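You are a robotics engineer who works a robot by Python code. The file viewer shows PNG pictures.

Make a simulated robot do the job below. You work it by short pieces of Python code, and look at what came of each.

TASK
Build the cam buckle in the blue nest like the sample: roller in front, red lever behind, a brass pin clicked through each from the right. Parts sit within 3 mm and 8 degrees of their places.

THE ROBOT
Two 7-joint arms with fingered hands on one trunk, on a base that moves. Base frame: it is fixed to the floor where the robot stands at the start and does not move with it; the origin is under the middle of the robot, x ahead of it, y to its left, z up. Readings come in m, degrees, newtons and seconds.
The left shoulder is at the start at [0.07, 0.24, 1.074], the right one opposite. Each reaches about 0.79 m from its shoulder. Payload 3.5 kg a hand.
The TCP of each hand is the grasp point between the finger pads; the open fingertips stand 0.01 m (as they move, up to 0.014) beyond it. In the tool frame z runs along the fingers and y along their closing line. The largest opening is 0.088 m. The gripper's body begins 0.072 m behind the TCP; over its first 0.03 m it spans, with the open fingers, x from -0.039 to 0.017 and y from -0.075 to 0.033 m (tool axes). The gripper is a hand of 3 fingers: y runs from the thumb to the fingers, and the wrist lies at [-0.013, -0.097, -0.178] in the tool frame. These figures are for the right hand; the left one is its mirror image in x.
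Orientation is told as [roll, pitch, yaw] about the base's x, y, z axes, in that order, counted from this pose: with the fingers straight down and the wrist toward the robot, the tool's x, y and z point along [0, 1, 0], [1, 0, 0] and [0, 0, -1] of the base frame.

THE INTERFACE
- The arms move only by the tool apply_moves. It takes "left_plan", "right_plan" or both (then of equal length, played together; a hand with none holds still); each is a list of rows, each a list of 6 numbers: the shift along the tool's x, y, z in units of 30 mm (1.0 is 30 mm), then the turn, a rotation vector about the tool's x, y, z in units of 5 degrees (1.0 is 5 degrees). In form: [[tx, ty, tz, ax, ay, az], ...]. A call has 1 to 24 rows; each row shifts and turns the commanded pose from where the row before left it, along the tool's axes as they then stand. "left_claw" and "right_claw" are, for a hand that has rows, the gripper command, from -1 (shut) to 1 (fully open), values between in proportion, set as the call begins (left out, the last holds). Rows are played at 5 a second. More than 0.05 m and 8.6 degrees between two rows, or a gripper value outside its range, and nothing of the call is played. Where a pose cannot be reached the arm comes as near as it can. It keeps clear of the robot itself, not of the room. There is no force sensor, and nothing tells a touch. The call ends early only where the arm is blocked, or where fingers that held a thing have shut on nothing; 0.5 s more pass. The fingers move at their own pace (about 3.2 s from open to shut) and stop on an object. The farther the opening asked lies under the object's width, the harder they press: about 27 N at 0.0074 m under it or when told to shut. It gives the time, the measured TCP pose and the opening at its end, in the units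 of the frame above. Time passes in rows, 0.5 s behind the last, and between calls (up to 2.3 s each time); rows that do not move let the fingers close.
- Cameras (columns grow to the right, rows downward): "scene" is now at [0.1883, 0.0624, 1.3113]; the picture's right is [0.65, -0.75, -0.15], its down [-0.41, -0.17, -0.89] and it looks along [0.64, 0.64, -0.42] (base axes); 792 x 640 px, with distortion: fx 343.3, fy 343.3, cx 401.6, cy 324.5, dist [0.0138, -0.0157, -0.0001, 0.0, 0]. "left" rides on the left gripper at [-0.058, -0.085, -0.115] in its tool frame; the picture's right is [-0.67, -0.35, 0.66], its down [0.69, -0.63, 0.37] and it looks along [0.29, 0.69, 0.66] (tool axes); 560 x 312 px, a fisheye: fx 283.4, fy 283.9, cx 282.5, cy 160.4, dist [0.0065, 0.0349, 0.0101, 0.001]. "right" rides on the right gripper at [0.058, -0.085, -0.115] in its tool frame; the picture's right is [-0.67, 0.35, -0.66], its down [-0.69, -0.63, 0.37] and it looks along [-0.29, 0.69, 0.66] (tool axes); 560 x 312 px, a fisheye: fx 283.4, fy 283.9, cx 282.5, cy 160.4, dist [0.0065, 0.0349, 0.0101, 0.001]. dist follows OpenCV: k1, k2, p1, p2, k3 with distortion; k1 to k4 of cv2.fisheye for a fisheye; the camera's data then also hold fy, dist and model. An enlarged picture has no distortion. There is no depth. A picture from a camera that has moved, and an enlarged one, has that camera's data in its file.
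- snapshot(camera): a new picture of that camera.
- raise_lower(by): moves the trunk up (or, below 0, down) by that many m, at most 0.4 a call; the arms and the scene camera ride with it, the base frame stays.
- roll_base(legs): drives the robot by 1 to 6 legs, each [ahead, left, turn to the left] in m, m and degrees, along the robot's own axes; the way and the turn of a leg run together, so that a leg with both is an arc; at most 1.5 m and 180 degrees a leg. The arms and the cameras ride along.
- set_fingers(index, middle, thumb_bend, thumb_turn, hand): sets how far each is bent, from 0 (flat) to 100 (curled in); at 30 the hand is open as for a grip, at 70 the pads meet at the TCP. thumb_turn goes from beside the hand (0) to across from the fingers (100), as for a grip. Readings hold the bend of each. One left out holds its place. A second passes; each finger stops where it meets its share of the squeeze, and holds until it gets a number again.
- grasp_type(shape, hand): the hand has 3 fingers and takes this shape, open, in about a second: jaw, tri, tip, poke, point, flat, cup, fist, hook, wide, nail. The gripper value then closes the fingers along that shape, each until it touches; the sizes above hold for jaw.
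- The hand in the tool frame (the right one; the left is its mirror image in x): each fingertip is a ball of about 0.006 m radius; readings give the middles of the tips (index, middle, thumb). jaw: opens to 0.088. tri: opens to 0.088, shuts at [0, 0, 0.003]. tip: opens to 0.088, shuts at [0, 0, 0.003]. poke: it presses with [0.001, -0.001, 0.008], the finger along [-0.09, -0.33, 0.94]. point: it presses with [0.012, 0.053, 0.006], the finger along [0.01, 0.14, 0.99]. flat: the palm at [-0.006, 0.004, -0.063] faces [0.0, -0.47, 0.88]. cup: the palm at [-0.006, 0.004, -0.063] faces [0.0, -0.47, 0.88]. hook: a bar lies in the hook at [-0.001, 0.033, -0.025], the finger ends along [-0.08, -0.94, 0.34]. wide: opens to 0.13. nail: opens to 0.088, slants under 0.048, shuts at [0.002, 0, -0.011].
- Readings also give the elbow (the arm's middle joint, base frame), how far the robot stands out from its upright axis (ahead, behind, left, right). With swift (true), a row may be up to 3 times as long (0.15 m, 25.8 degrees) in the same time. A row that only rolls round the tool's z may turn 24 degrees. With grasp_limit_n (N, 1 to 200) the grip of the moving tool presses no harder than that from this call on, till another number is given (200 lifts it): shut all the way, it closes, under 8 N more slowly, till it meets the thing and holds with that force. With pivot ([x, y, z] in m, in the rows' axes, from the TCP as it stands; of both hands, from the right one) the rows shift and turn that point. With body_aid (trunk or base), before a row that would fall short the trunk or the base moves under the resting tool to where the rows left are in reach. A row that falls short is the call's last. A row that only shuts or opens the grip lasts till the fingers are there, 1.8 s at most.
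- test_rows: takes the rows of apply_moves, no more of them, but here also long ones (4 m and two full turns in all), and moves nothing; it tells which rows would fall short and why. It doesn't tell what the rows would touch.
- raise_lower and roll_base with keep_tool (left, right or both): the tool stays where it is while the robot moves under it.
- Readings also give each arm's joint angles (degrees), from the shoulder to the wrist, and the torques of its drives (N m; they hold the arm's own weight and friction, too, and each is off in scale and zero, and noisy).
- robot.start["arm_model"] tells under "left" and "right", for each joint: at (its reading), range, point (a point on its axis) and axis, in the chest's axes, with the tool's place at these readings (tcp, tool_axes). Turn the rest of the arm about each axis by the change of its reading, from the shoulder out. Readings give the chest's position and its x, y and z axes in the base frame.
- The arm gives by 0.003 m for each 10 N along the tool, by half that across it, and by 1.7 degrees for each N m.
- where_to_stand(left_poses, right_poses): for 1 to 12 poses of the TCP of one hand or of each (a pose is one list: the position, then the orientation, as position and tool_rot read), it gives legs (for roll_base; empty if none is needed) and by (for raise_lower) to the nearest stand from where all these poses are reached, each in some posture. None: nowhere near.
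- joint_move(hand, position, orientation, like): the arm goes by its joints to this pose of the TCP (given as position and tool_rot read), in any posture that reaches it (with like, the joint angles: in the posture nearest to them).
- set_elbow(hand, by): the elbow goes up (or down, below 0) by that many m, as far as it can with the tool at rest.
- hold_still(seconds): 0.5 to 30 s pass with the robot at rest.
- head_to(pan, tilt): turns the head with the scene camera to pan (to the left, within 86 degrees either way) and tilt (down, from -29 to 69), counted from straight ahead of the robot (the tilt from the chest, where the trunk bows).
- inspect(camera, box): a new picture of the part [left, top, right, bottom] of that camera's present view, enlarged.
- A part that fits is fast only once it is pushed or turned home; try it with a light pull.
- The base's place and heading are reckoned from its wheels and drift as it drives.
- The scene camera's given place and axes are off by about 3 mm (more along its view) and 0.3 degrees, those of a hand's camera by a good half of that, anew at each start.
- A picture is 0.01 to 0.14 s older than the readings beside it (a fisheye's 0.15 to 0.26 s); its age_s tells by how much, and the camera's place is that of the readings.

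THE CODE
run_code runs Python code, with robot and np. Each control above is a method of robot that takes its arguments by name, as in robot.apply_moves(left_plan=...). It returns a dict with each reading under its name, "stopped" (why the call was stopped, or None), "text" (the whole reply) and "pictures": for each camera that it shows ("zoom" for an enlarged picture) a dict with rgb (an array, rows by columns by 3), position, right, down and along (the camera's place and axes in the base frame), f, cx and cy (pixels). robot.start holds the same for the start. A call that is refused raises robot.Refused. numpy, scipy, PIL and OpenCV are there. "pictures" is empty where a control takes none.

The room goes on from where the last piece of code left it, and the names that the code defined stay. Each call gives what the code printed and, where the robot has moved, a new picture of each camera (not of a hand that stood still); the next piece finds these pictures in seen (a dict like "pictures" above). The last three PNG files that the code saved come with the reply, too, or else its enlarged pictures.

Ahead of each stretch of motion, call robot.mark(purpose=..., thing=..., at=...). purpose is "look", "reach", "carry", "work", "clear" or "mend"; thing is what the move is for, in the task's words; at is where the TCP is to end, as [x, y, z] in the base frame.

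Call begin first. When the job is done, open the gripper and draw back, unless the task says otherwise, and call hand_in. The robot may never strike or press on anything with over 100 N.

Request:
begin()

```text
The code runs in /workdir/runs/start0.
time_s: 0.0
left_position: [0.3411, 0.445, 1.111]
left_tool_rot: [-0.2, 0.0, 0.0]
left_finger_gap: 0.0876
left_shape: jaw
left_bend: [30.0, 30.0, 30.0, 97.0]
left_fingertips: [[-0.005, 0.0495, 0.0017], [0.0088, 0.0499, 0.0037], [-0.0005, -0.0497, 0.0011]]
left_joint angles: [-24.9, 86.8, 83.4, 118.2, 139.5, -118.1, 62.5]
left_joint torques: [1.94, 7.28, 4.34, -1.77, 0.02, 0.25, -0.03]
left_elbow: [0.0461, 0.5385, 1.0979]
right_position: [0.437, -0.3161, 1.0776]
right_tool_rot: [0.1, 0.0, 0.0]
right_finger_gap: 0.0878
right_shape: jaw
right_bend: [30.0, 30.0, 30.0, 97.0]
right_fingertips: [[0.0051, 0.0489, 0.0022], [-0.0093, 0.0499, 0.0028], [0.0007, -0.0498, 0.001]]
right_joint angles: [84.4, 109.8, -41.0, 127.9, -110.9, 90.6, -158.6]
right_joint torques: [4.28, 3.99, 4.38, -2.95, -0.18, -0.25, -0.01]
right_elbow: [0.1336, -0.5194, 1.1872]
trunk travel left (down, up): [-0.16, 0.295]
robot x, y, heading: [0.0004, 0.0012, -0.0]
stands out: [0.501, 0.233, 0.606, 0.591]
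chest position: [0.0409, 0.0009, 1.0772]
chest axes: [[0.9734, -0.0001, -0.2293], [0.0, 1.0, -0.0004], [0.2293, 0.0003, 0.9734]]
head pan, tilt: [41.6, 15.1]
at 0 s; pictures: scene, right, left
```

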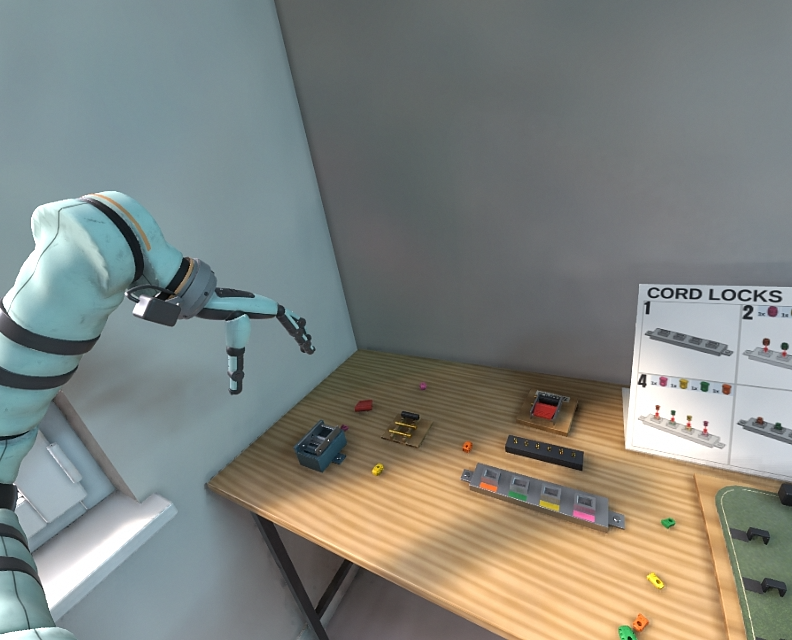

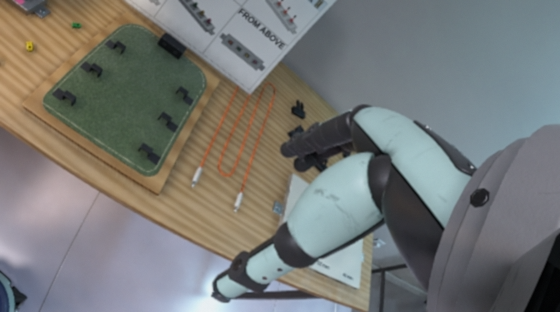

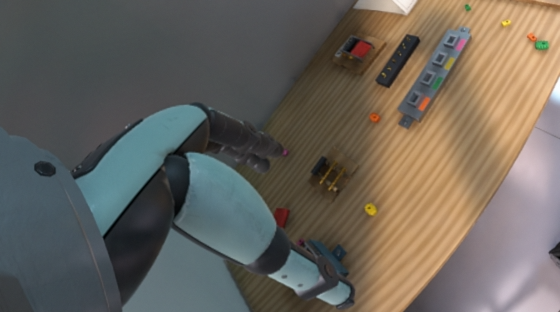

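```python
import cv2, json
from PIL import Image
print(robot.start.keys())
print(robot.start['arm_model'])
for k,v in robot.start['pictures'].items():
    print(k,{a:b for a,b in v.items() if a!='rgb'})
z1=robot.inspect(camera='scene',box=[280,400,380,480])
z2=robot.inspect(camera='scene',box=[345,380,445,460])
z3=robot.inspect(camera='scene',box=[500,370,600,450])
print(z1['text'])
print({a:b for a,b in z1['pictures']['zoom'].items() if a!='rgb'}, z1['pictures']['zoom']['rgb'].shape)
```

```text
dict_keys(['stopped', 'text', 'time_s', 'left_position', 'left_tool_rot', 'left_finger_gap', 'left_shape', 'left_bend', 'left_fingertips', 'left_joint angles', 'left_joint torques', 'left_elbow', 'right_position', 'right_tool_rot', 'right_finger_gap', 'right_shape', 'right_bend', 'right_fingertips', 'right_joint angles', 'right_joint torques', 'right_elbow', 'trunk travel left (down, up)', 'robot x, y, heading', 'stands out', 'chest position', 'chest axes', 'head pan, tilt', 'pictures', 'arm_model'])
{'left': {'at': [-24.92, 86.79, 83.44, 118.19, 139.49, -118.15, 62.52], 'range': [[-66.0, 170.0], [-23.0, 147.0], [-147.0, 147.0], [2.0, 144.0], [-164.0, 164.0], [-164.0, 164.0], [-172.0, 172.0]], 'point': [[0.0374, 0.1726, 0.0008], [0.029, 0.2395, 0.0026], [0.0158, 0.3288, 0.0004], [-0.0009, 0.54, 0.0201], [0.0483, 0.5314, 0.102], [0.1464, 0.4569, 0.2524], [0.1888, 0.4569, 0.2173]], 'axis': [[0.0007, -0.9552, -0.2958], [0.9078, 0.1247, -0.4005], [0.1468, -0.9888, 0.0249], [0.857, 0.1146, -0.5025], [-0.5048, 0.3832, -0.7735], [-0.8752, -0.3993, -0.2733], [-0.7707, 0.0005, 0.6372]], 'slides': [False, False, False, False, False, False, False], 'tcp': [0.2819, 0.4441, 0.1019], 'tool_axes': [[0.0004, 1.0, -0.0003], [0.9727, -0.0003, 0.2321], [0.2321, -0.0004, -0.9727]]}, 'right': {'at':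 [84.44, 109.83, -40.99, 127.89, -110.95, 90.58, -158.63], 'range': [[-66.0, 170.0], [-23.0, 147.0], [-147.0, 147.0], [2.0, 144.0], [-164.0, 164.0], [-164.0, 164.0], [-172.0, 172.0]], 'point': [[0.0375, -0.1734, 0.0007], [0.0572, -0.2355, 0.0179], [0.053, -0.3216, 0.0449], [0.0641, -0.5174, 0.1273], [0.1308, -0.47, 0.1773], [0.2474, -0.3294, 0.2441], [0.2897, -0.3294, 0.2089]], 'axis': [[-0.0006, -0.9554, 0.2952], [-0.0948, -0.2938, -0.9512], [-0.0465, -0.9531, 0.299], [-0.6885, 0.2475, 0.6818], [0.5997, 0.7228, 0.3433], [0.1833, 0.8067, -0.5618], [0.7695, 0.0004, -0.6386]], 'slides': [False, False, False, False, False, False, False], 'tcp': [0.3826, -0.3167, 0.0933], 'tool_axes': [[-0.0001, 1.0, 0.0004], [0.9731, 0.0, 0.2302], [0.2302, 0.0005, -0.9731]]}}
scene {'position': array([0.1883, 0.0624, 1.3113]), 'right': array([ 0.6459, -0.7482, -0.1519]), 'down': array([-0.4114, -0.1736, -0.8948]), 'along': array([ 0.6431,  0.6404, -0.4199]), 'f': 343.3, 'cx': 401.6, 'cy': 324.5, 'fy': 343.3, 'dist': array([ 0.0138, -0.0157, -0.0001,  0.    ,  0.    ]), 'model': 'radial', 'age_s': 0.127}
right {'position': array([ 0.3531, -0.2566,  1.1941]), 'right': array([ 0.3478, -0.6706,  0.6552]), 'down': array([-0.6302, -0.6846, -0.3662]), 'along': array([ 0.6942, -0.2856, -0.6607]), 'f': 283.4, 'cx': 282.5, 'cy': 160.4, 'fy': 283.9, 'dist': array([0.0065, 0.0349, 0.0101, 0.001 ]), 'model': 'fisheye', 'age_s': 0.19}
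left {'position': array([0.2554, 0.3871, 1.2262]), 'right': array([-0.3486, -0.6703, -0.6551]), 'down': array([-0.6293,  0.6853, -0.3664]), 'along': array([ 0.6946,  0.2845, -0.6607]), 'f': 283.4, 'cx': 282.5, 'cy': 160.4, 'fy': 283.9, 'dist': array([0.0065, 0.0349, 0.0101, 0.001 ]), 'model': 'fisheye', 'age_s': 0.209}
7.94 times; it has an f, cx and cy of its own
{'position': array([0.1883, 0.0624, 1.3113]), 'right': array([ 0.6459, -0.7482, -0.1519]), 'down': array([-0.4114, -0.1736, -0.8948]), 'along': array([ 0.6431,  0.6404, -0.4199]), 'f': 2724.4, 'cx': 962.9, 'cy': -595.4, 'age_s': 0.127} (639, 792, 3)
at 0 s; pictures: 002_zoom.png, 003_zoom.png, 004_zoom.png
```

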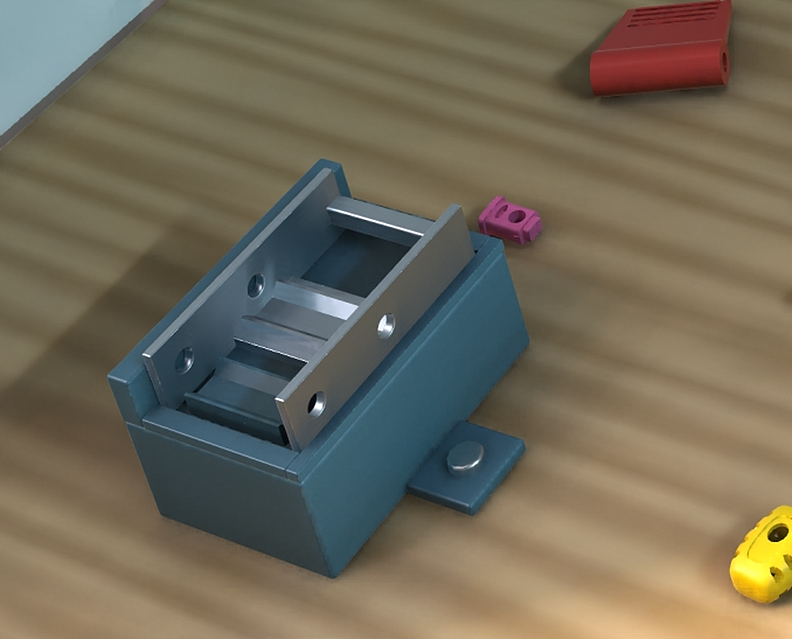

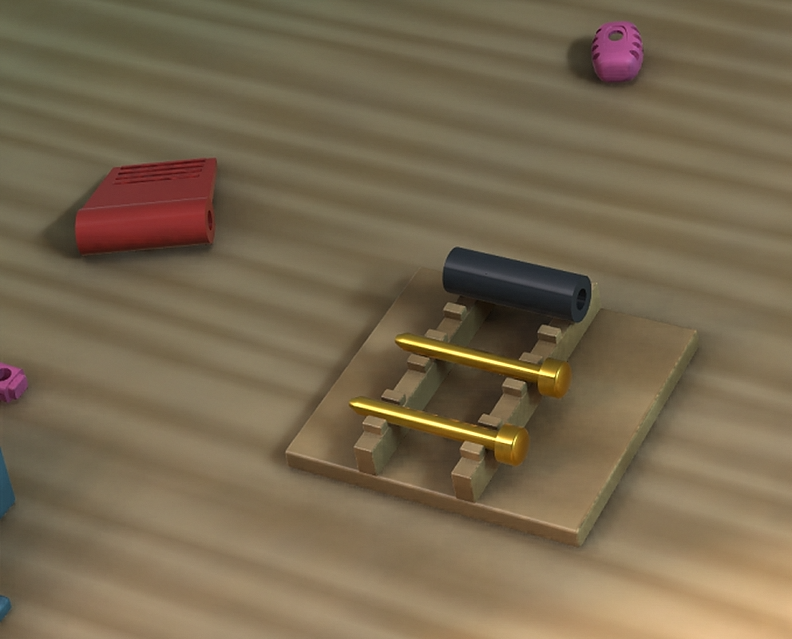

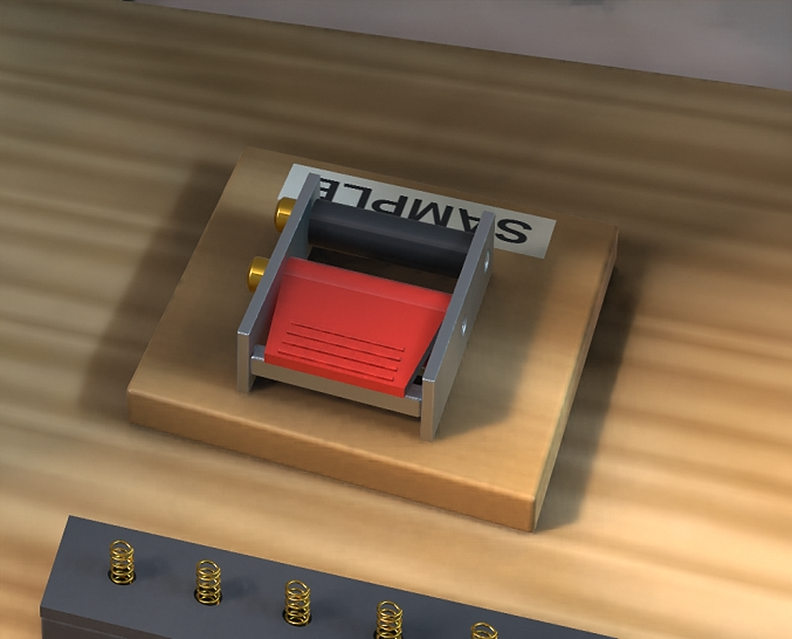

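```python
from scipy.spatial.transform import Rotation as Rot
np.set_printoptions(precision=4,suppress=True,linewidth=150)
def ray(p,u,v):
    fx=p['f']; fy=p.get('fy',fx)
    if 'dist' in p and p.get('model')=='fisheye':
        K=np.array([[fx,0,p['cx']],[0,fy,p['cy']],[0,0,1.]])
        x,y=cv2.fisheye.undistortPoints(np.array([[[u,v]]],float),K,np.array(p['dist'],float))[0,0]
    elif 'dist' in p:
        K=np.array([[fx,0,p['cx']],[0,fy,p['cy']],[0,0,1.]])
        x,y=cv2.undistortPoints(np.array([[[u,v]]],float),K,np.array(p['dist'],float))[0,0]
    else:
        x=(u-p['cx'])/fx; y=(v-p['cy'])/fy
    d=x*np.array(p['right'])+y*np.array(p['down'])+np.array(p['along'])
    return np.array(p['position'],float), d/np.linalg.norm(d)
def proj(p,X):
    X=np.atleast_2d(np.array(X,float))
    R=np.array([p['right'],p['down'],p['along']])
    c=(X-np.array(p['position']))@R.T
    fx=p['f']; fy=p.get('fy',fx)
    K=np.array([[fx,0,p['cx']],[0,fy,p['cy']],[0,0,1.]])
    if 'dist' in p and p.get('model')=='fisheye':
        return cv2.fisheye.projectPoints(c.reshape(-1,1,3),np.zeros(3),np.zeros(3),K,np.array(p['dist'],float))[0].reshape(-1,2)
    elif 'dist' in p:
        return cv2.projectPoints(c.reshape(-1,1,3),np.zeros(3),np.zeros(3),K,np.array(p['dist'],float))[0].reshape(-1,2)
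    return np.c_[fx*c[:,0]/c[:,2]+p['cx'],fy*c[:,1]/c[:,2]+p['cy']]
def onz(p,u,v,z):
    o,d=ray(p,u,v); return o+d*(z-o[2])/d[2]
def tri(*obs):
    A=np.zeros((3,3));b=np.zeros(3); rs=[]
    for p,u,v in obs:
        o,d=ray(p,u,v); M=np.eye(3)-np.outer(d,d); A+=M;b+=M@o; rs.append((o,M))
    X=np.linalg.solve(A,b)
    return X,[round(float(np.linalg.norm(M@(X-o)))*1000,2) for o,M in rs]
def zoom(cam,box):
    return robot.inspect(camera=cam,box=[int(round(b)) for b in box])['pictures']['zoom']
S_nest=z1['pictures']['zoom'];S_rack=z2['pictures']['zoom'];S_samp=z3['pictures']['zoom']
L_rack=zoom('left',[280,145,380,201])
L_samp=zoom('left',[310,25,410,81])
L_nest=zoom('left',[240,195,390,279])
print(L_rack['rgb'].shape)
```

```text
(560, 560, 3)
at 0 s; pictures: 005_zoom.png, 006_zoom.png, 007_zoom.png
```

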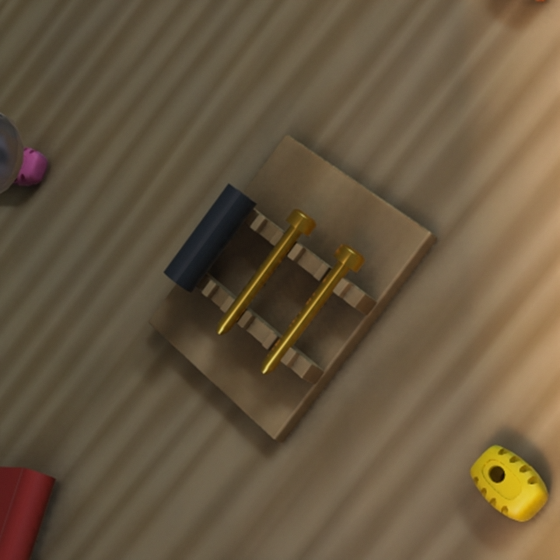

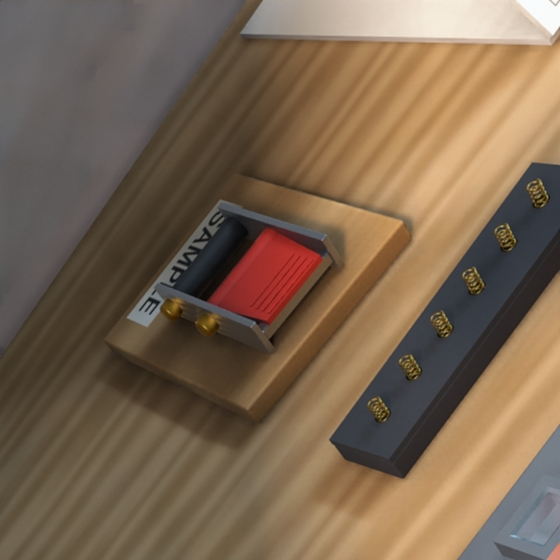

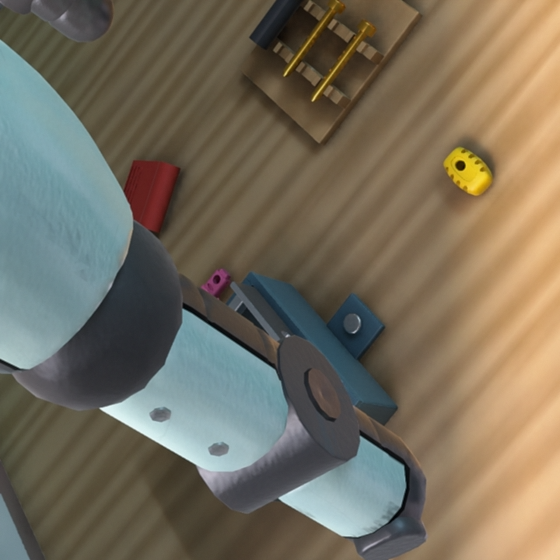

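```python
print('pin near tip',tri((S_rack,350,403),(L_rack,264,373)))
print('pin far tip',tri((S_rack,396,340),(L_rack,219,334)))
print('rack corner near right top',tri((S_rack,581,532),(L_rack,431,232)))
print('rack corner near left top',tri((S_rack,286,452),(L_rack,275,439)))
print('rack corner far right top',tri((S_rack,698,330),(L_rack,288,135)))
print('nest bolt',tri((S_nest,465,455),(L_nest,352,323)))
print('yellow hole',tri((S_nest,779,532),(L_nest,460,165)))
print('sample board corner',tri((S_samp,535,497),(L_samp,404,222)))
print('sample board corner',tri((S_samp,128,390),(L_samp,249,409)))
print('sample board corner',tri((S_samp,245,149),(L_samp,105,342)))
```

```text
pin near tip (array([0.5547, 0.5178, 0.7993]), [0.85, 0.85])
pin far tip (array([0.5806, 0.524 , 0.7989]), [0.91, 0.91])
rack corner near right top (array([0.5611, 0.4445, 0.7858]), [0.58, 0.58])
rack corner near left top (array([0.5403, 0.5316, 0.7865]), [0.81, 0.81])
rack corner far right top (array([0.6367, 0.4619, 0.7873]), [0.3, 0.3])
nest bolt (array([0.4499, 0.5678, 0.787 ]), [0.89, 0.89])
yellow hole (array([0.4759, 0.4762, 0.7902]), [0.71, 0.71])
sample board corner (array([0.7401, 0.213 , 0.7935]), [0.37, 0.37])
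sample board corner (array([0.7267, 0.3106, 0.7942]), [0.16, 0.16])
sample board corner (array([0.8397, 0.3255, 0.7936]), [0.27, 0.27])
at 0 s; pictures: none, as the robot has not moved
```

```python
zt=0.781
fr=onz(S_nest,335,577,zt);fl=onz(S_nest,162,514,zt);rr=onz(S_nest,529,343,zt)
print(fr,fl,rr,np.linalg.norm(fl-fr),np.linalg.norm(rr-fr))
d=rr-fr;print(np.degrees(np.arctan2(d[1],d[0]))); d=fl-fr;print(np.degrees(np.arctan2(d[1],d[0]))-90)
for z in [0.81,0.815,0.82,0.825]:
    print(z,onz(S_nest,302,479,z),onz(S_nest,503,240,z))
print('lever',onz(S_rack,80,230,0.788),onz(S_rack,210,222,0.788),onz(S_rack,215,158,0.785),onz(S_rack,117,164,0.785))
a=zoom('scene',[290,415,354,467])
b=zoom('scene',[345,390,385,422])
c=zoom('scene',[522,385,572,425])
```

```text
[0.4068 0.5708 0.781 ] [0.3931 0.6286 0.781 ] [0.4885 0.5896 0.781 ] 0.059380391165409774 0.08389665325939553
12.942058401302308
13.265116313585622
0.81 [0.4091 0.5756 0.81  ] [0.4941 0.5973 0.81  ]
0.815 [0.4069 0.5705 0.815 ] [0.4911 0.592  0.815 ]
0.82 [0.4047 0.5654 0.82  ] [0.488  0.5866 0.82  ]
0.825 [0.4025 0.5603 0.825 ] [0.485  0.5813 0.825 ]
lever [0.5731 0.6537 0.788 ] [0.5972 0.6197 0.788 ] [0.6232 0.6446 0.785 ] [0.6045 0.6713 0.785 ]
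at 0 s; pictures: 008_zoom.png, 009_zoom.png, 010_zoom.png
```

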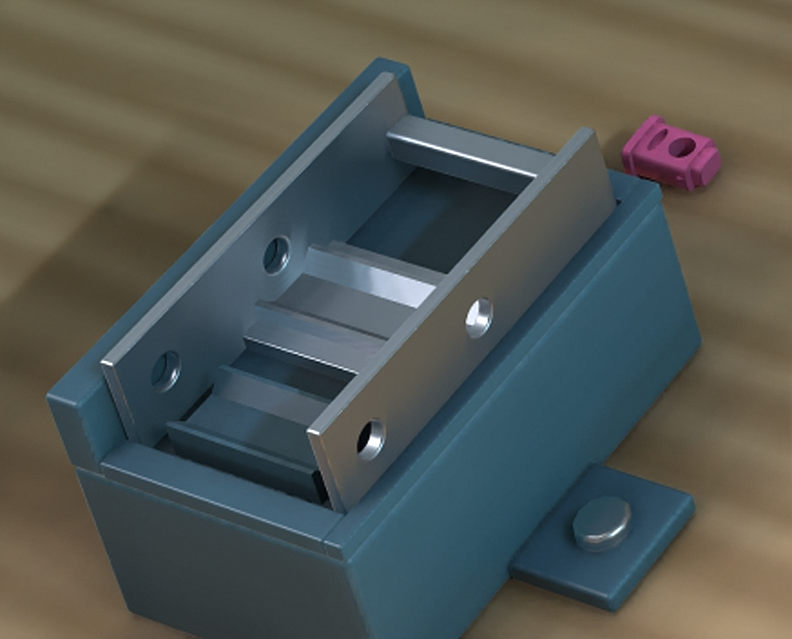

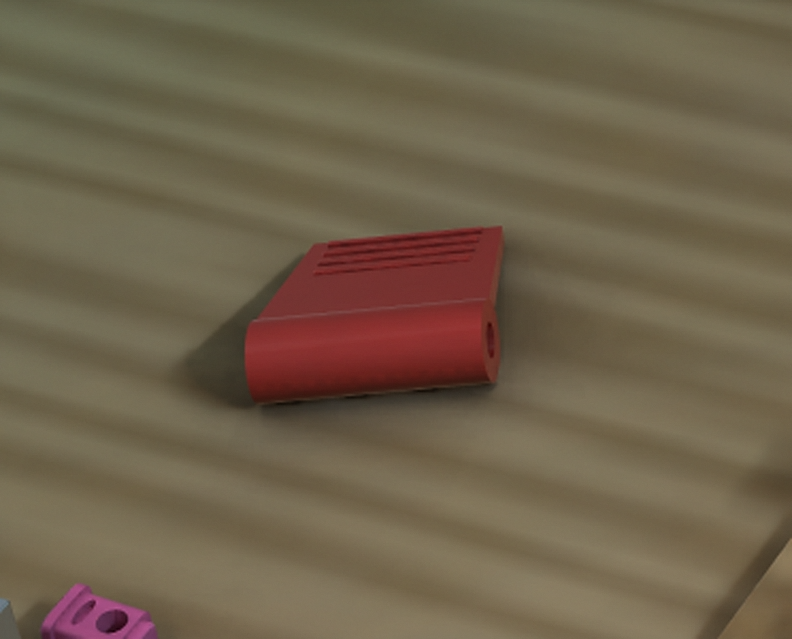

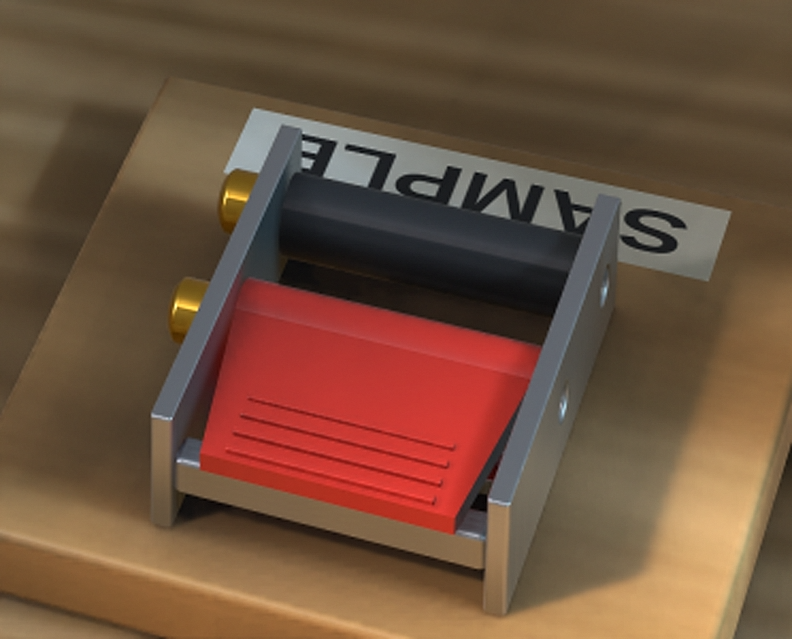

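```python
S0=robot.start['pictures']['scene']
S_nest2,S_lev2,S_samp2=a,b,c
for uv in [(207,485),(358,349),(520,635),(620,388)]:
    print(uv,onz(S0,*uv,0.781))
poses=[[0.60,0.645,0.79,0,0,35],[0.61,0.51,0.80,0,0,13],[0.42,0.60,0.83,0,0,13],[0.43,0.53,0.83,0,0,13],[0.56,0.48,0.80,0,0,13],[0.6,0.645,0.88,0,0,35]]
r=robot.where_to_stand(left_poses=poses); print(r['text'])
h1=zoom('scene',[190,270,330,400])
h2=zoom('scene',[270,300,330,360])
h3=zoom('scene',[205,340,265,400])
```

```text
(207, 485) [0.2491 0.7559 0.781 ]
(358, 349) [0.7954 0.8879 0.781 ]
(520, 635) [0.3924 0.1554 0.781 ]
(620, 388) [0.9487 0.1666 0.781 ]
legs: [[0.075, 0.075, 0.0]]
by: 0.0
at 0 s; pictures: scene, 012_zoom.png, 013_zoom.png, 014_zoom.png
```

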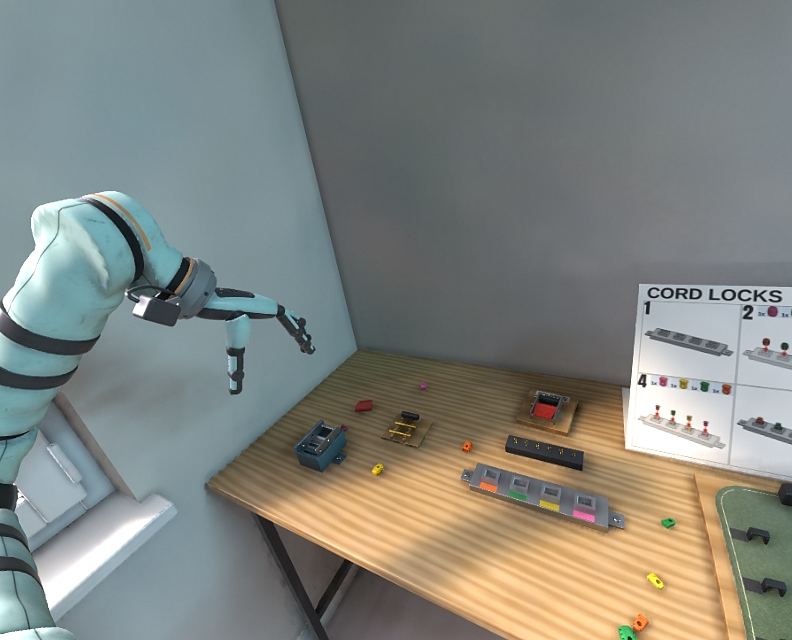

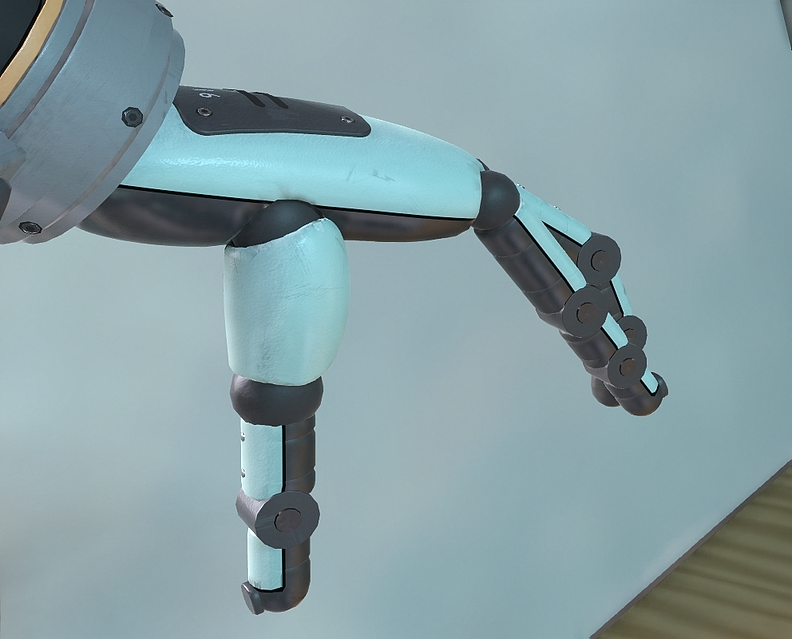

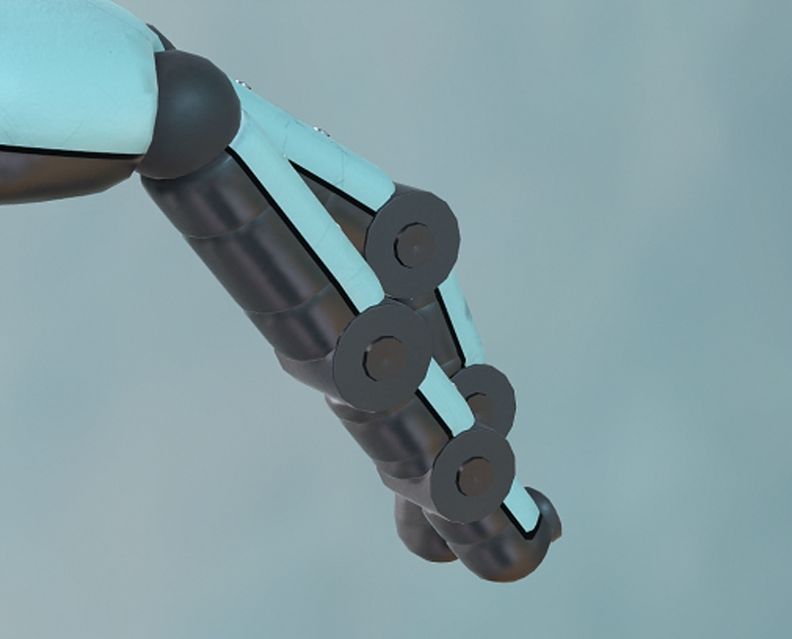

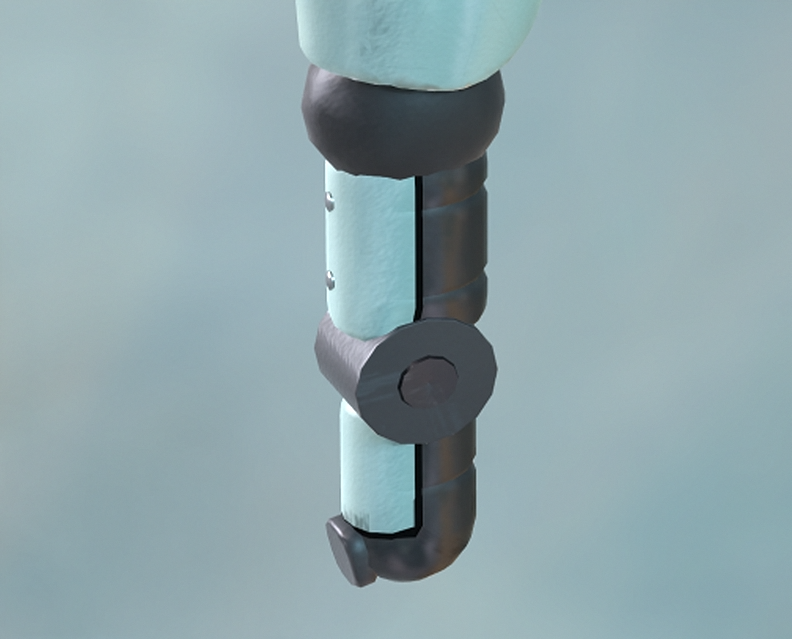

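```python
robot.mark(purpose='reach',thing='roller',at=[0.421,0.515,1.111])
r=robot.roll_base(legs=[[0.08,0.07,0]])
print(r['text'])
```

```text
time_s: 1.8
left_position: [0.4222, 0.5137, 1.1097]
left_tool_rot: [-0.2, 0.0, -0.1]
left_finger_gap: 0.0876
left_shape: jaw
left_bend: [30.0, 30.0, 30.0, 97.0]
left_fingertips: [[-0.005, 0.0495, 0.0017], [0.0088, 0.0499, 0.0037], [-0.0005, -0.0497, 0.0011]]
left_joint angles: [-24.9, 86.7, 83.5, 118.2, 139.6, -118.2, 62.5]
left_joint torques: [1.78, 6.89, 3.98, -1.52, -0.07, 0.32, -0.06]
left_elbow: [0.1272, 0.6077, 1.0959]
right_position: [0.5185, -0.2466, 1.0784]
right_tool_rot: [0.1, 0.0, -0.1]
right_finger_gap: 0.0875
right_shape: jaw
right_bend: [30.0, 30.0, 30.0, 97.0]
right_fingertips: [[0.0051, 0.0489, 0.0022], [-0.0093, 0.0499, 0.0028], [0.0007, -0.0498, 0.001]]
right_joint angles: [84.5, 109.8, -40.9, 128.0, -110.9, 90.8, -158.6]
right_joint torques: [4.11, 4.14, 4.23, -2.84, -0.21, -0.3, 0.04]
right_elbow: [0.2162, -0.4486, 1.1875]
trunk travel left (down, up): [-0.16, 0.295]
robot x, y, heading: [0.087, 0.0701, -0.0]
stands out: [0.5, 0.261, 0.606, 0.59]
chest position: [0.1216, 0.0694, 1.0773]
chest axes: [[0.9734, -0.0012, -0.229], [0.0011, 1.0, -0.0004], [0.229, 0.0001, 0.9734]]
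head pan, tilt: [41.6, 15.1]
at 2 s; pictures: scene, right, left
```

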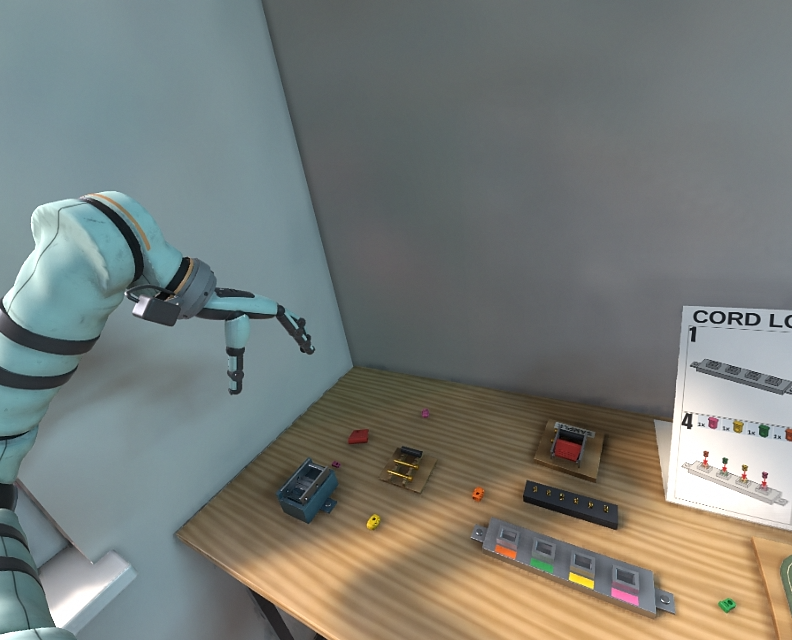

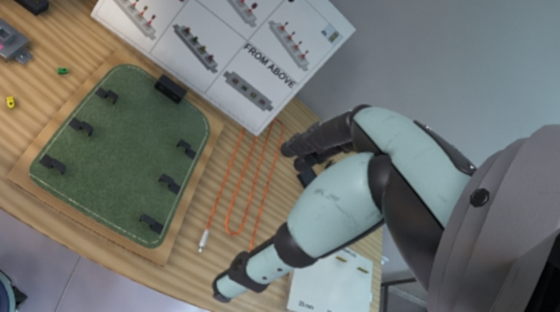

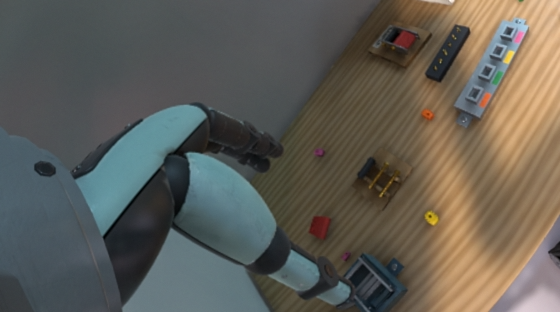

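```python
last=r
S1=seen['scene'];L1=seen['left']
print({a:b for a,b in S1.items() if a!='rgb'})
S1n=zoom('scene',[265,452,353,524])
S1r=zoom('scene',[375,440,445,496])
S1l=zoom('scene',[335,418,383,457])
print({a:b for a,b in S1n.items() if a!='rgb'})
```

```text
{'position': array([0.2698, 0.1317, 1.3113]), 'right': array([ 0.6451, -0.7489, -0.1517]), 'down': array([-0.4114, -0.1731, -0.8949]), 'along': array([ 0.6439,  0.6397, -0.4198]), 'f': 343.3, 'cx': 401.6, 'cy': 324.5, 'fy': 343.3, 'dist': array([ 0.0138, -0.0157, -0.0001,  0.    ,  0.    ]), 'model': 'radial', 'age_s': 0.106}
{'position': array([0.2698, 0.1317, 1.3113]), 'right': array([ 0.6451, -0.7489, -0.1517]), 'down': array([-0.4114, -0.1731, -0.8949]), 'along': array([ 0.6439,  0.6397, -0.4198]), 'f': 3053.8, 'cx': 1217.7, 'cy': -1131.4, 'age_s': 0.106}
at 2 s; pictures: 018_zoom.png, 019_zoom.png, 020_zoom.png
```

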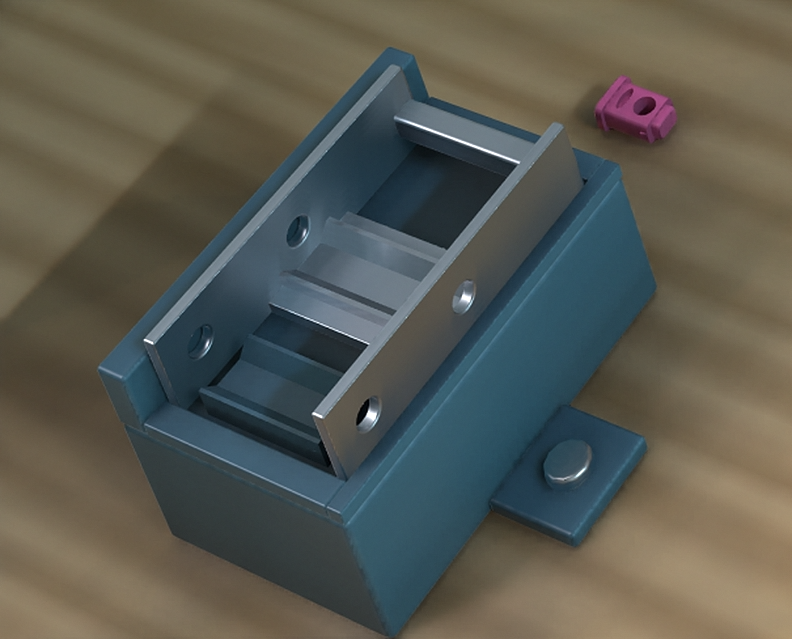

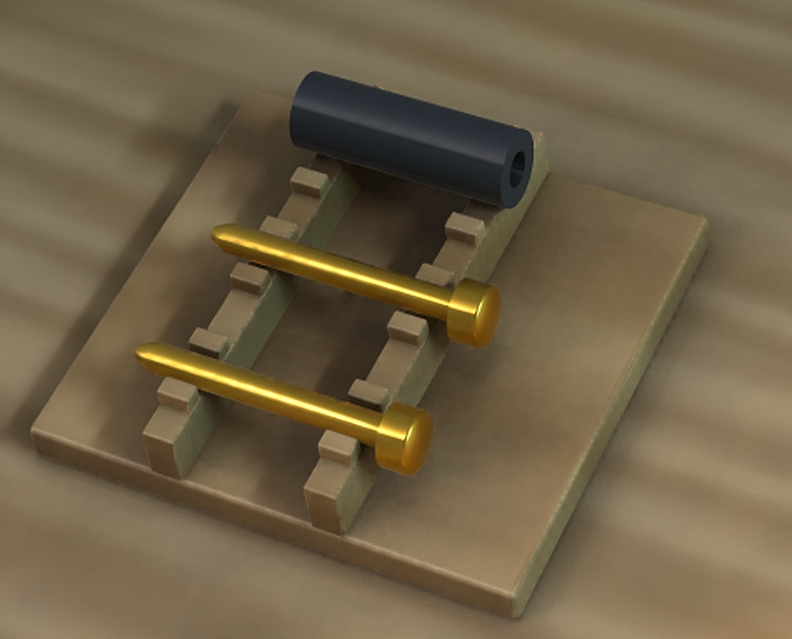

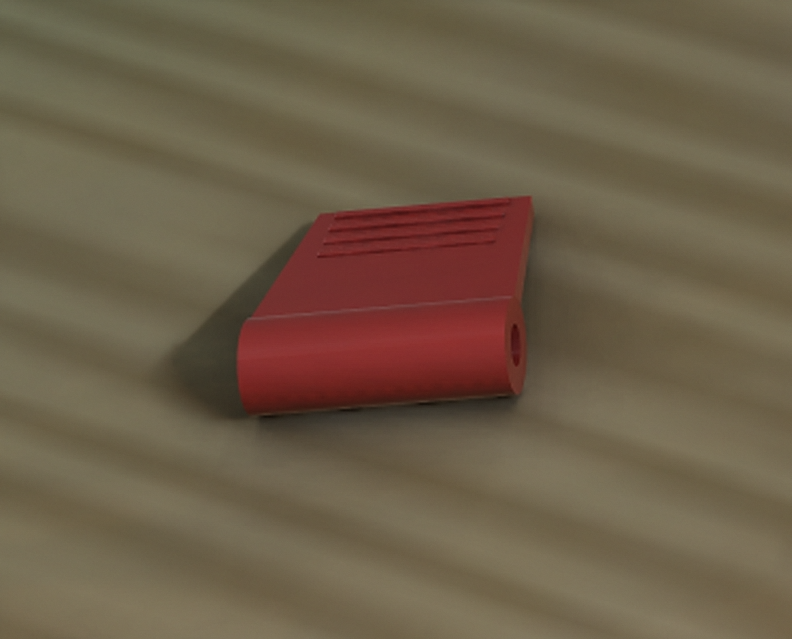

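```python
L1n=zoom('left',[335,240,410,312])
L1r=zoom('left',[350,145,416,211])
L1l=zoom('left',[296,203,344,251])
print({a:b for a,b in L1n.items() if a!='rgb'})
```

```text
{'position': array([0.338 , 0.4554, 1.2269]), 'right': array([-0.3491, -0.67  , -0.6552]), 'down': array([-0.6275,  0.6864, -0.3675]), 'along': array([ 0.696 ,  0.2828, -0.66  ]), 'f': 1647.1, 'cx': -316.3, 'cy': -479.2, 'age_s': 0.188}
at 2 s; pictures: 021_zoom.png, 022_zoom.png, 023_zoom.png
```

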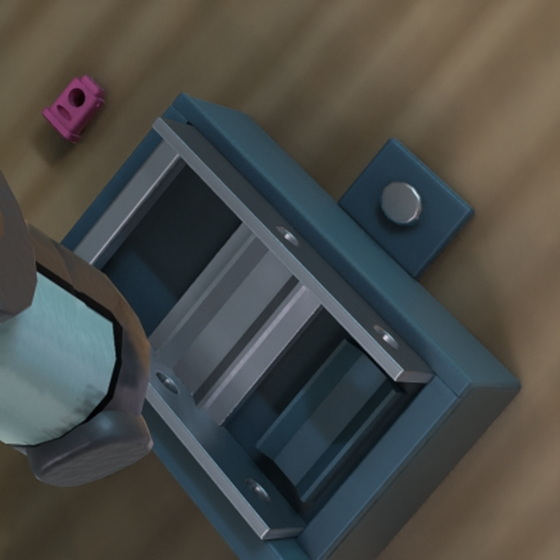

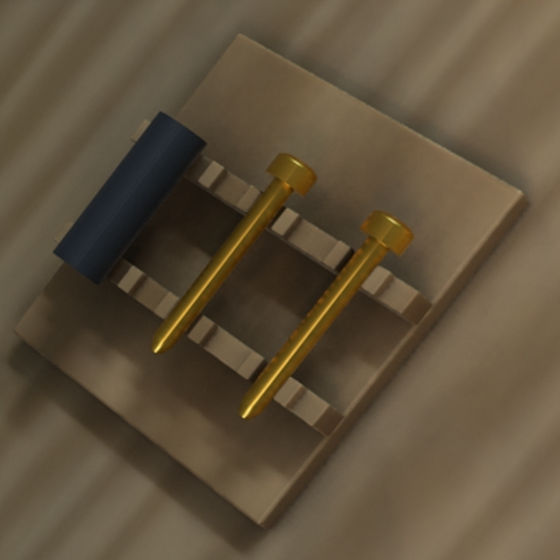

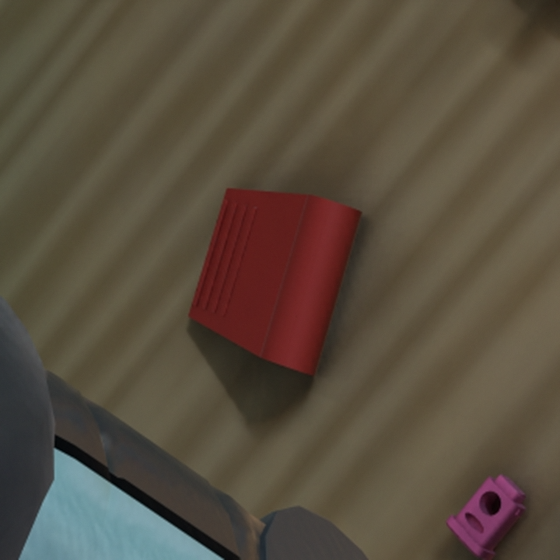

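```python
TH=np.radians(13.2)
def Rz(a): return np.array([[np.cos(a),-np.sin(a),0],[np.sin(a),np.cos(a),0],[0,0,1]])
def T(X): return (Rz(TH).T@np.array(X))*1000     # base -> table mm
def B(U): return Rz(TH)@(np.array(U,float)/1000)
def show(n,*o):
    X,e=tri(*o); print(f'{n:26s}',X,np.round(T(X),1),e); return X
show('hole R front',(S1n,369,413),(L1n,386,338))
show('hole R rear',(S1n,464,296),(L1n,288,236))
show('hole L front',(S1n,201,341),(L1n,259,490))
show('hole L rear',(S1n,297,231),(L1n,168,382))
show('R wall top front outer',(S1n,324,419),(L1n,403,370))
show('R wall top rear outer',(S1n,563,125),(L1n,160,118))
show('L wall top front inner',(S1n,154,345),(L1n,270,529))
show('bolt',(S1n,567,461),(L1n,400,202))
show('tab corner fr',(S1n,574,535),(L1n,472,210))
show('tab corner rr',(S1n,645,438),(L1n,391,138))
show('nest top rr',(S1n,619,163),(L1n,181,94))
show('nest bottom fr',(S1n,395,637),(L1n,521,386))
show('pin1 tip',(S1r,137,352),(L1r,243,417))
show('pin2 tip',(S1r,212,234),(L1r,155,352))
show('rack fr',(S1r,514,599),(L1r,523,191))
show('rack fl',(S1r,31,431),(L1r,261,526))
show('rack rr',(S1r,708,218),(L1r,239,34))
show('rack rl',(S1r,255,88),(L1r,15,328))
show('lever tail R',(S1l,532,196),(L1l,227,189))
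show('lever tail L',(S1l,320,214),(L1l,189,317))
show('lever root R',(S1l,513,296),(L1l,309,196))
show('lever root L',(S1l,253,319),(L1l,263,357))
show('pink hole',(S1n,644,105),(L1n,77,97))
```

```text
hole R front               [0.4211 0.5763 0.8258] [541.6 464.9 825.8] [1.23, 1.23]
hole R rear                [0.4482 0.582  0.8265] [569.3 464.3 826.5] [1.33, 1.33]
hole L front               [0.411  0.6197 0.8261] [541.6 509.5 826.1] [1.32, 1.32]
hole L rear                [0.4381 0.6259 0.8265] [569.4 509.3 826.5] [1.55, 1.55]
R wall top front outer     [0.4126 0.5743 0.8349] [532.8 465.  834.9] [1.37, 1.37]
R wall top rear outer      [0.4823 0.5894 0.8373] [604.1 463.7 837.3] [1.34, 1.34]
L wall top front inner     [0.4025 0.6185 0.8347] [533.1 510.3 834.7] [1.35, 1.35]
bolt                       [0.45   0.5655 0.7888] [567.3 447.8 788.8] [1.61, 1.61]
tab corner fr              [0.4409 0.553  0.7864] [555.5 437.7 786.4] [1.21, 1.21]
tab corner rr              [0.4637 0.5587 0.7855] [579.  438.  785.5] [1.44, 1.44]
nest top rr                [0.4902 0.5872 0.8202] [611.3 459.7 820.2] [1.31, 1.31]
nest bottom fr             [0.4078 0.5692 0.7816] [527.  461.  781.6] [1.11, 1.11]
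pin1 tip                   [0.5548 0.5153 0.8021] [657.8 375.  802.1] [1.6, 1.6]
pin2 tip                   [0.58   0.521  0.8025] [683.6 374.8 802.5] [1.67, 1.67]
rack fr                    [0.5594 0.4415 0.79  ] [645.5 302.1 790. ] [1.57, 1.57]
rack fl                    [0.5399 0.5293 0.7888] [646.5 392.  788.8] [1.28, 1.28]
rack rr                    [0.6365 0.4593 0.7905] [724.6 301.9 790.5] [1.43, 1.43]
rack rl                    [0.6161 0.5453 0.7917] [724.3 390.3 791.7] [1.58, 1.58]
lever tail R               [0.6251 0.6426 0.7876] [755.3 482.8 787.6] [1.72, 1.72]
lever tail L               [0.6041 0.6692 0.7877] [741.  513.6 787.7] [1.71, 1.71]
lever root R               [0.602  0.6205 0.7968] [727.8 466.6 796.8] [1.55, 1.55]
lever root L               [0.5776 0.6524 0.796 ] [711.3 503.3 796. ] [1.48, 1.48]
pink hole                  [0.5177 0.6229 0.7906] [646.3 488.2 790.6] [1.67, 1.67]
at 2 s; pictures: none, as the robot has not moved
```

```python
from scipy.spatial.transform import Slerp
R0=np.array([[0,1,0],[1,0,0],[0,0,-1.]]).T
def RT(rpy): return Rot.from_euler('xyz',rpy,degrees=True).as_matrix()@R0
def RPY(R): return Rot.from_matrix(R@R0.T).as_euler('xyz',degrees=True)
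def pose(r): return np.array(r['left_position'],float),RT(r['left_tool_rot'])
def rows_from(p,R,seq):
    rows=[]
    for q,Q in seq:
        t=R.T@(q-p)/0.03; a=Rot.from_matrix(R.T@Q).as_rotvec(degrees=True)/5
        rows.append([float(x) for x in np.r_[t,a]]); p,R=q,Q
    return rows
def path(p,R,wps,step=0.03,astep=6,blend=0.02,nmin=2,ease=True):
    # wps: list of (pos,R); corners rounded; eased timing
    P=[p]+[np.array(w[0],float) for w in wps]; Q=[R]+[w[1] for w in wps]
    pts=[];par=[]
    for i in range(len(P)-1):
        L=np.linalg.norm(P[i+1]-P[i])+1e-9
        a=0 if i==0 else min(blend/L,0.5); b=1 if i==len(P)-2 else 1-min(blend/L,0.5)
        for s in np.linspace(a,b,40): pts.append(P[i]+(P[i+1]-P[i])*s);par.append(i+s)
        if i<len(P)-2:
            L2=np.linalg.norm(P[i+2]-P[i+1])+1e-9;a2=min(blend/L2,0.5)
            A=P[i]+(P[i+1]-P[i])*b;C=P[i+1]+(P[i+2]-P[i+1])*a2
            for s in np.linspace(0,1,22)[1:-1]:
                pts.append((1-s)**2*A+2*s*(1-s)*P[i+1]+s*s*C);par.append((1-s)**2*(i+b)+2*s*(1-s)*(i+1)+s*s*(i+1+a2))
    pts=np.array(pts);par=np.clip(np.array(par),0,len(P)-1)
    sl=Slerp(np.arange(len(P)),Rot.from_matrix(np.array(Q))); rr=sl(par)
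    da=np.degrees((rr[:-1].inv()*rr[1:]).magnitude())
    c=np.r_[0,np.cumsum(np.maximum(np.linalg.norm(np.diff(pts,axis=0),axis=1)/step,da/astep)+1e-9)]
    n=nmin
    while True:
        w=np.array([min(1,(k+.8)/2.3,(n-k-.4)/2.6) for k in range(n)]) if ease else np.ones(n)
        if (w/w.sum()*c[-1]).max()<=1: break
        n+=1
    cs=np.cumsum(w)/w.sum()*c[-1]
    return [(np.array([np.interp(x,c,pts[:,k]) for k in range(3)]),sl(min(np.interp(x,c,par),len(P)-1)).as_matrix()) for x in cs]
LOG=[]
def report(r):
    p,R=pose(r)
    print('t',r['time_s'],'stopped',r['stopped'],'| meas',np.round(T(p),1),r['left_tool_rot'],'| cmd',np.round(T(CMD[0]),1),np.round(RPY(CMD[1]),1))
    print(' gap',r['left_finger_gap'],'bend',r['left_bend'],'tips',r['left_fingertips'])
    print(' q',r['left_joint angles'],'tau',r['left_joint torques'],'elbow',np.round(T(r['left_elbow'])),'chest',r['chest position'])
def play(seq,claw=None,**kw):
    global last
    rows=rows_from(CMD[0],CMD[1],seq)
    if claw is not None: kw['left_claw']=float(claw)
    r=robot.apply_moves(left_plan=rows,**kw)
    CMD[0],CMD[1]=seq[-1]; last=r; LOG.append((r,CMD[0].copy(),CMD[1].copy())); report(r)
    if r['stopped']: print(r['text'])
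    return r
def go(wps,claw=None,step=0.03,astep=6,blend=0.02,nmin=2,ease=True,**kw):
    return play(path(CMD[0],CMD[1],wps,step,astep,blend,nmin,ease),claw,**kw)
def clawv(gap): return gap/0.088*2-1
s=robot.snapshot(camera='left'); print(s['text'], s.keys())
CMD=list(pose(last))
print('roller end',T(onz(S1r,517,167,0.806)),T(onz(S1r,517,167,0.804)), T(onz(L1r,132,197,0.806)))
Rn=RT([0,0,13.2]);Rl=RT([0,0,37.5])
seq=[(B([712,350,860]),Rn),(B([712,350,810]),Rn),(B([712,350,870]),Rn),(B([541,488,870]),Rn),(B([541,488,830]),Rn),(B([541,488,870]),Rn),(B([735,490,850]),Rl),(B([735,490,792]),Rl),(B([735,490,870]),Rl),(B([582,488,870]),Rn),(B([582,488,830]),Rn),(B([582,488,870]),Rn),(B([658,322,850]),Rn),(B([658,322,805]),Rn),(B([541,400,830]),Rn),(B([541,460,830]),Rn)]
t=robot.test_rows(left_plan=rows_from(*CMD,seq)); print(t['text'])
```

```text
taken dict_keys(['stopped', 'text', 'taken', 'pictures'])
roller end [709.4007 329.5435 806.    ] [711.0498 330.5842 804.    ] [712.4803 348.4609 806.    ]
every row is in reach
left fingertips at the last pose, as now bent (base frame): [[0.471, 0.578, 0.83], [0.468, 0.592, 0.829], [0.373, 0.561, 0.831]]
at 2 s; pictures: scene
```

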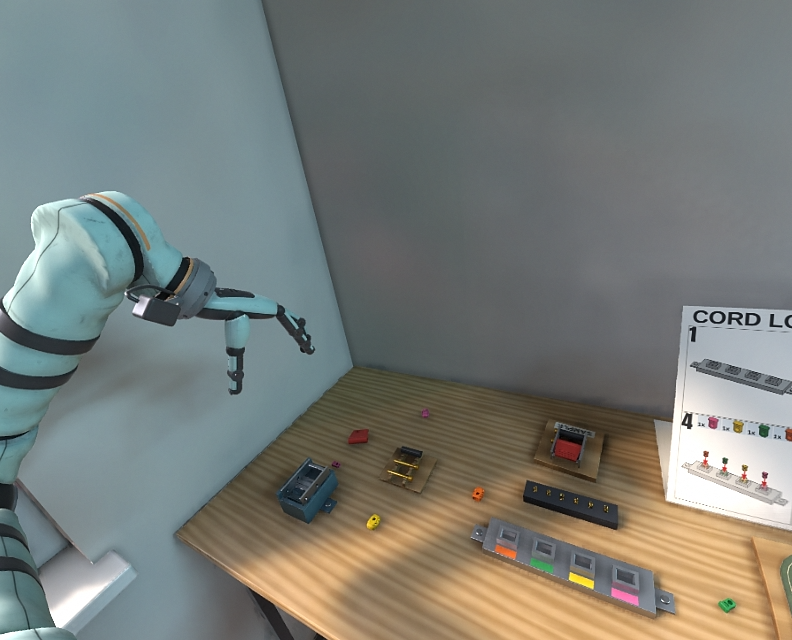

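```python
Rn=RT([0,0,13.0])
robot.mark(purpose='reach',thing='roller',at=list(B([711,348,810])))
r=go([(B([708,349,880]),Rn),(B([711,348,842]),Rn)],claw=clawv(0.030),step=0.04,blend=0.03)
```

```text
t 5.0 stopped None | meas [710.6 350.5 843.6] [0.1, -0.2, 12.8] | cmd [711. 348. 842.] [ 0.  0. 13.]
 gap 0.0296 bend [56.0, 56.0, 57.0, 100.0] tips [[-0.0051, 0.021, 0.0033], [0.0098, 0.0212, 0.0034], [0.0002, -0.021, 0.002]]
 q [-43.2, 132.0, 24.9, 102.5, 72.1, -27.1, 82.6] tau [8.14, 2.32, 4.04, -2.71, 0.04, 0.21, -0.02] elbow [ 409.  459. 1209.] chest [0.1239, 0.069, 1.0784]
at 5 s; pictures: scene, left
```

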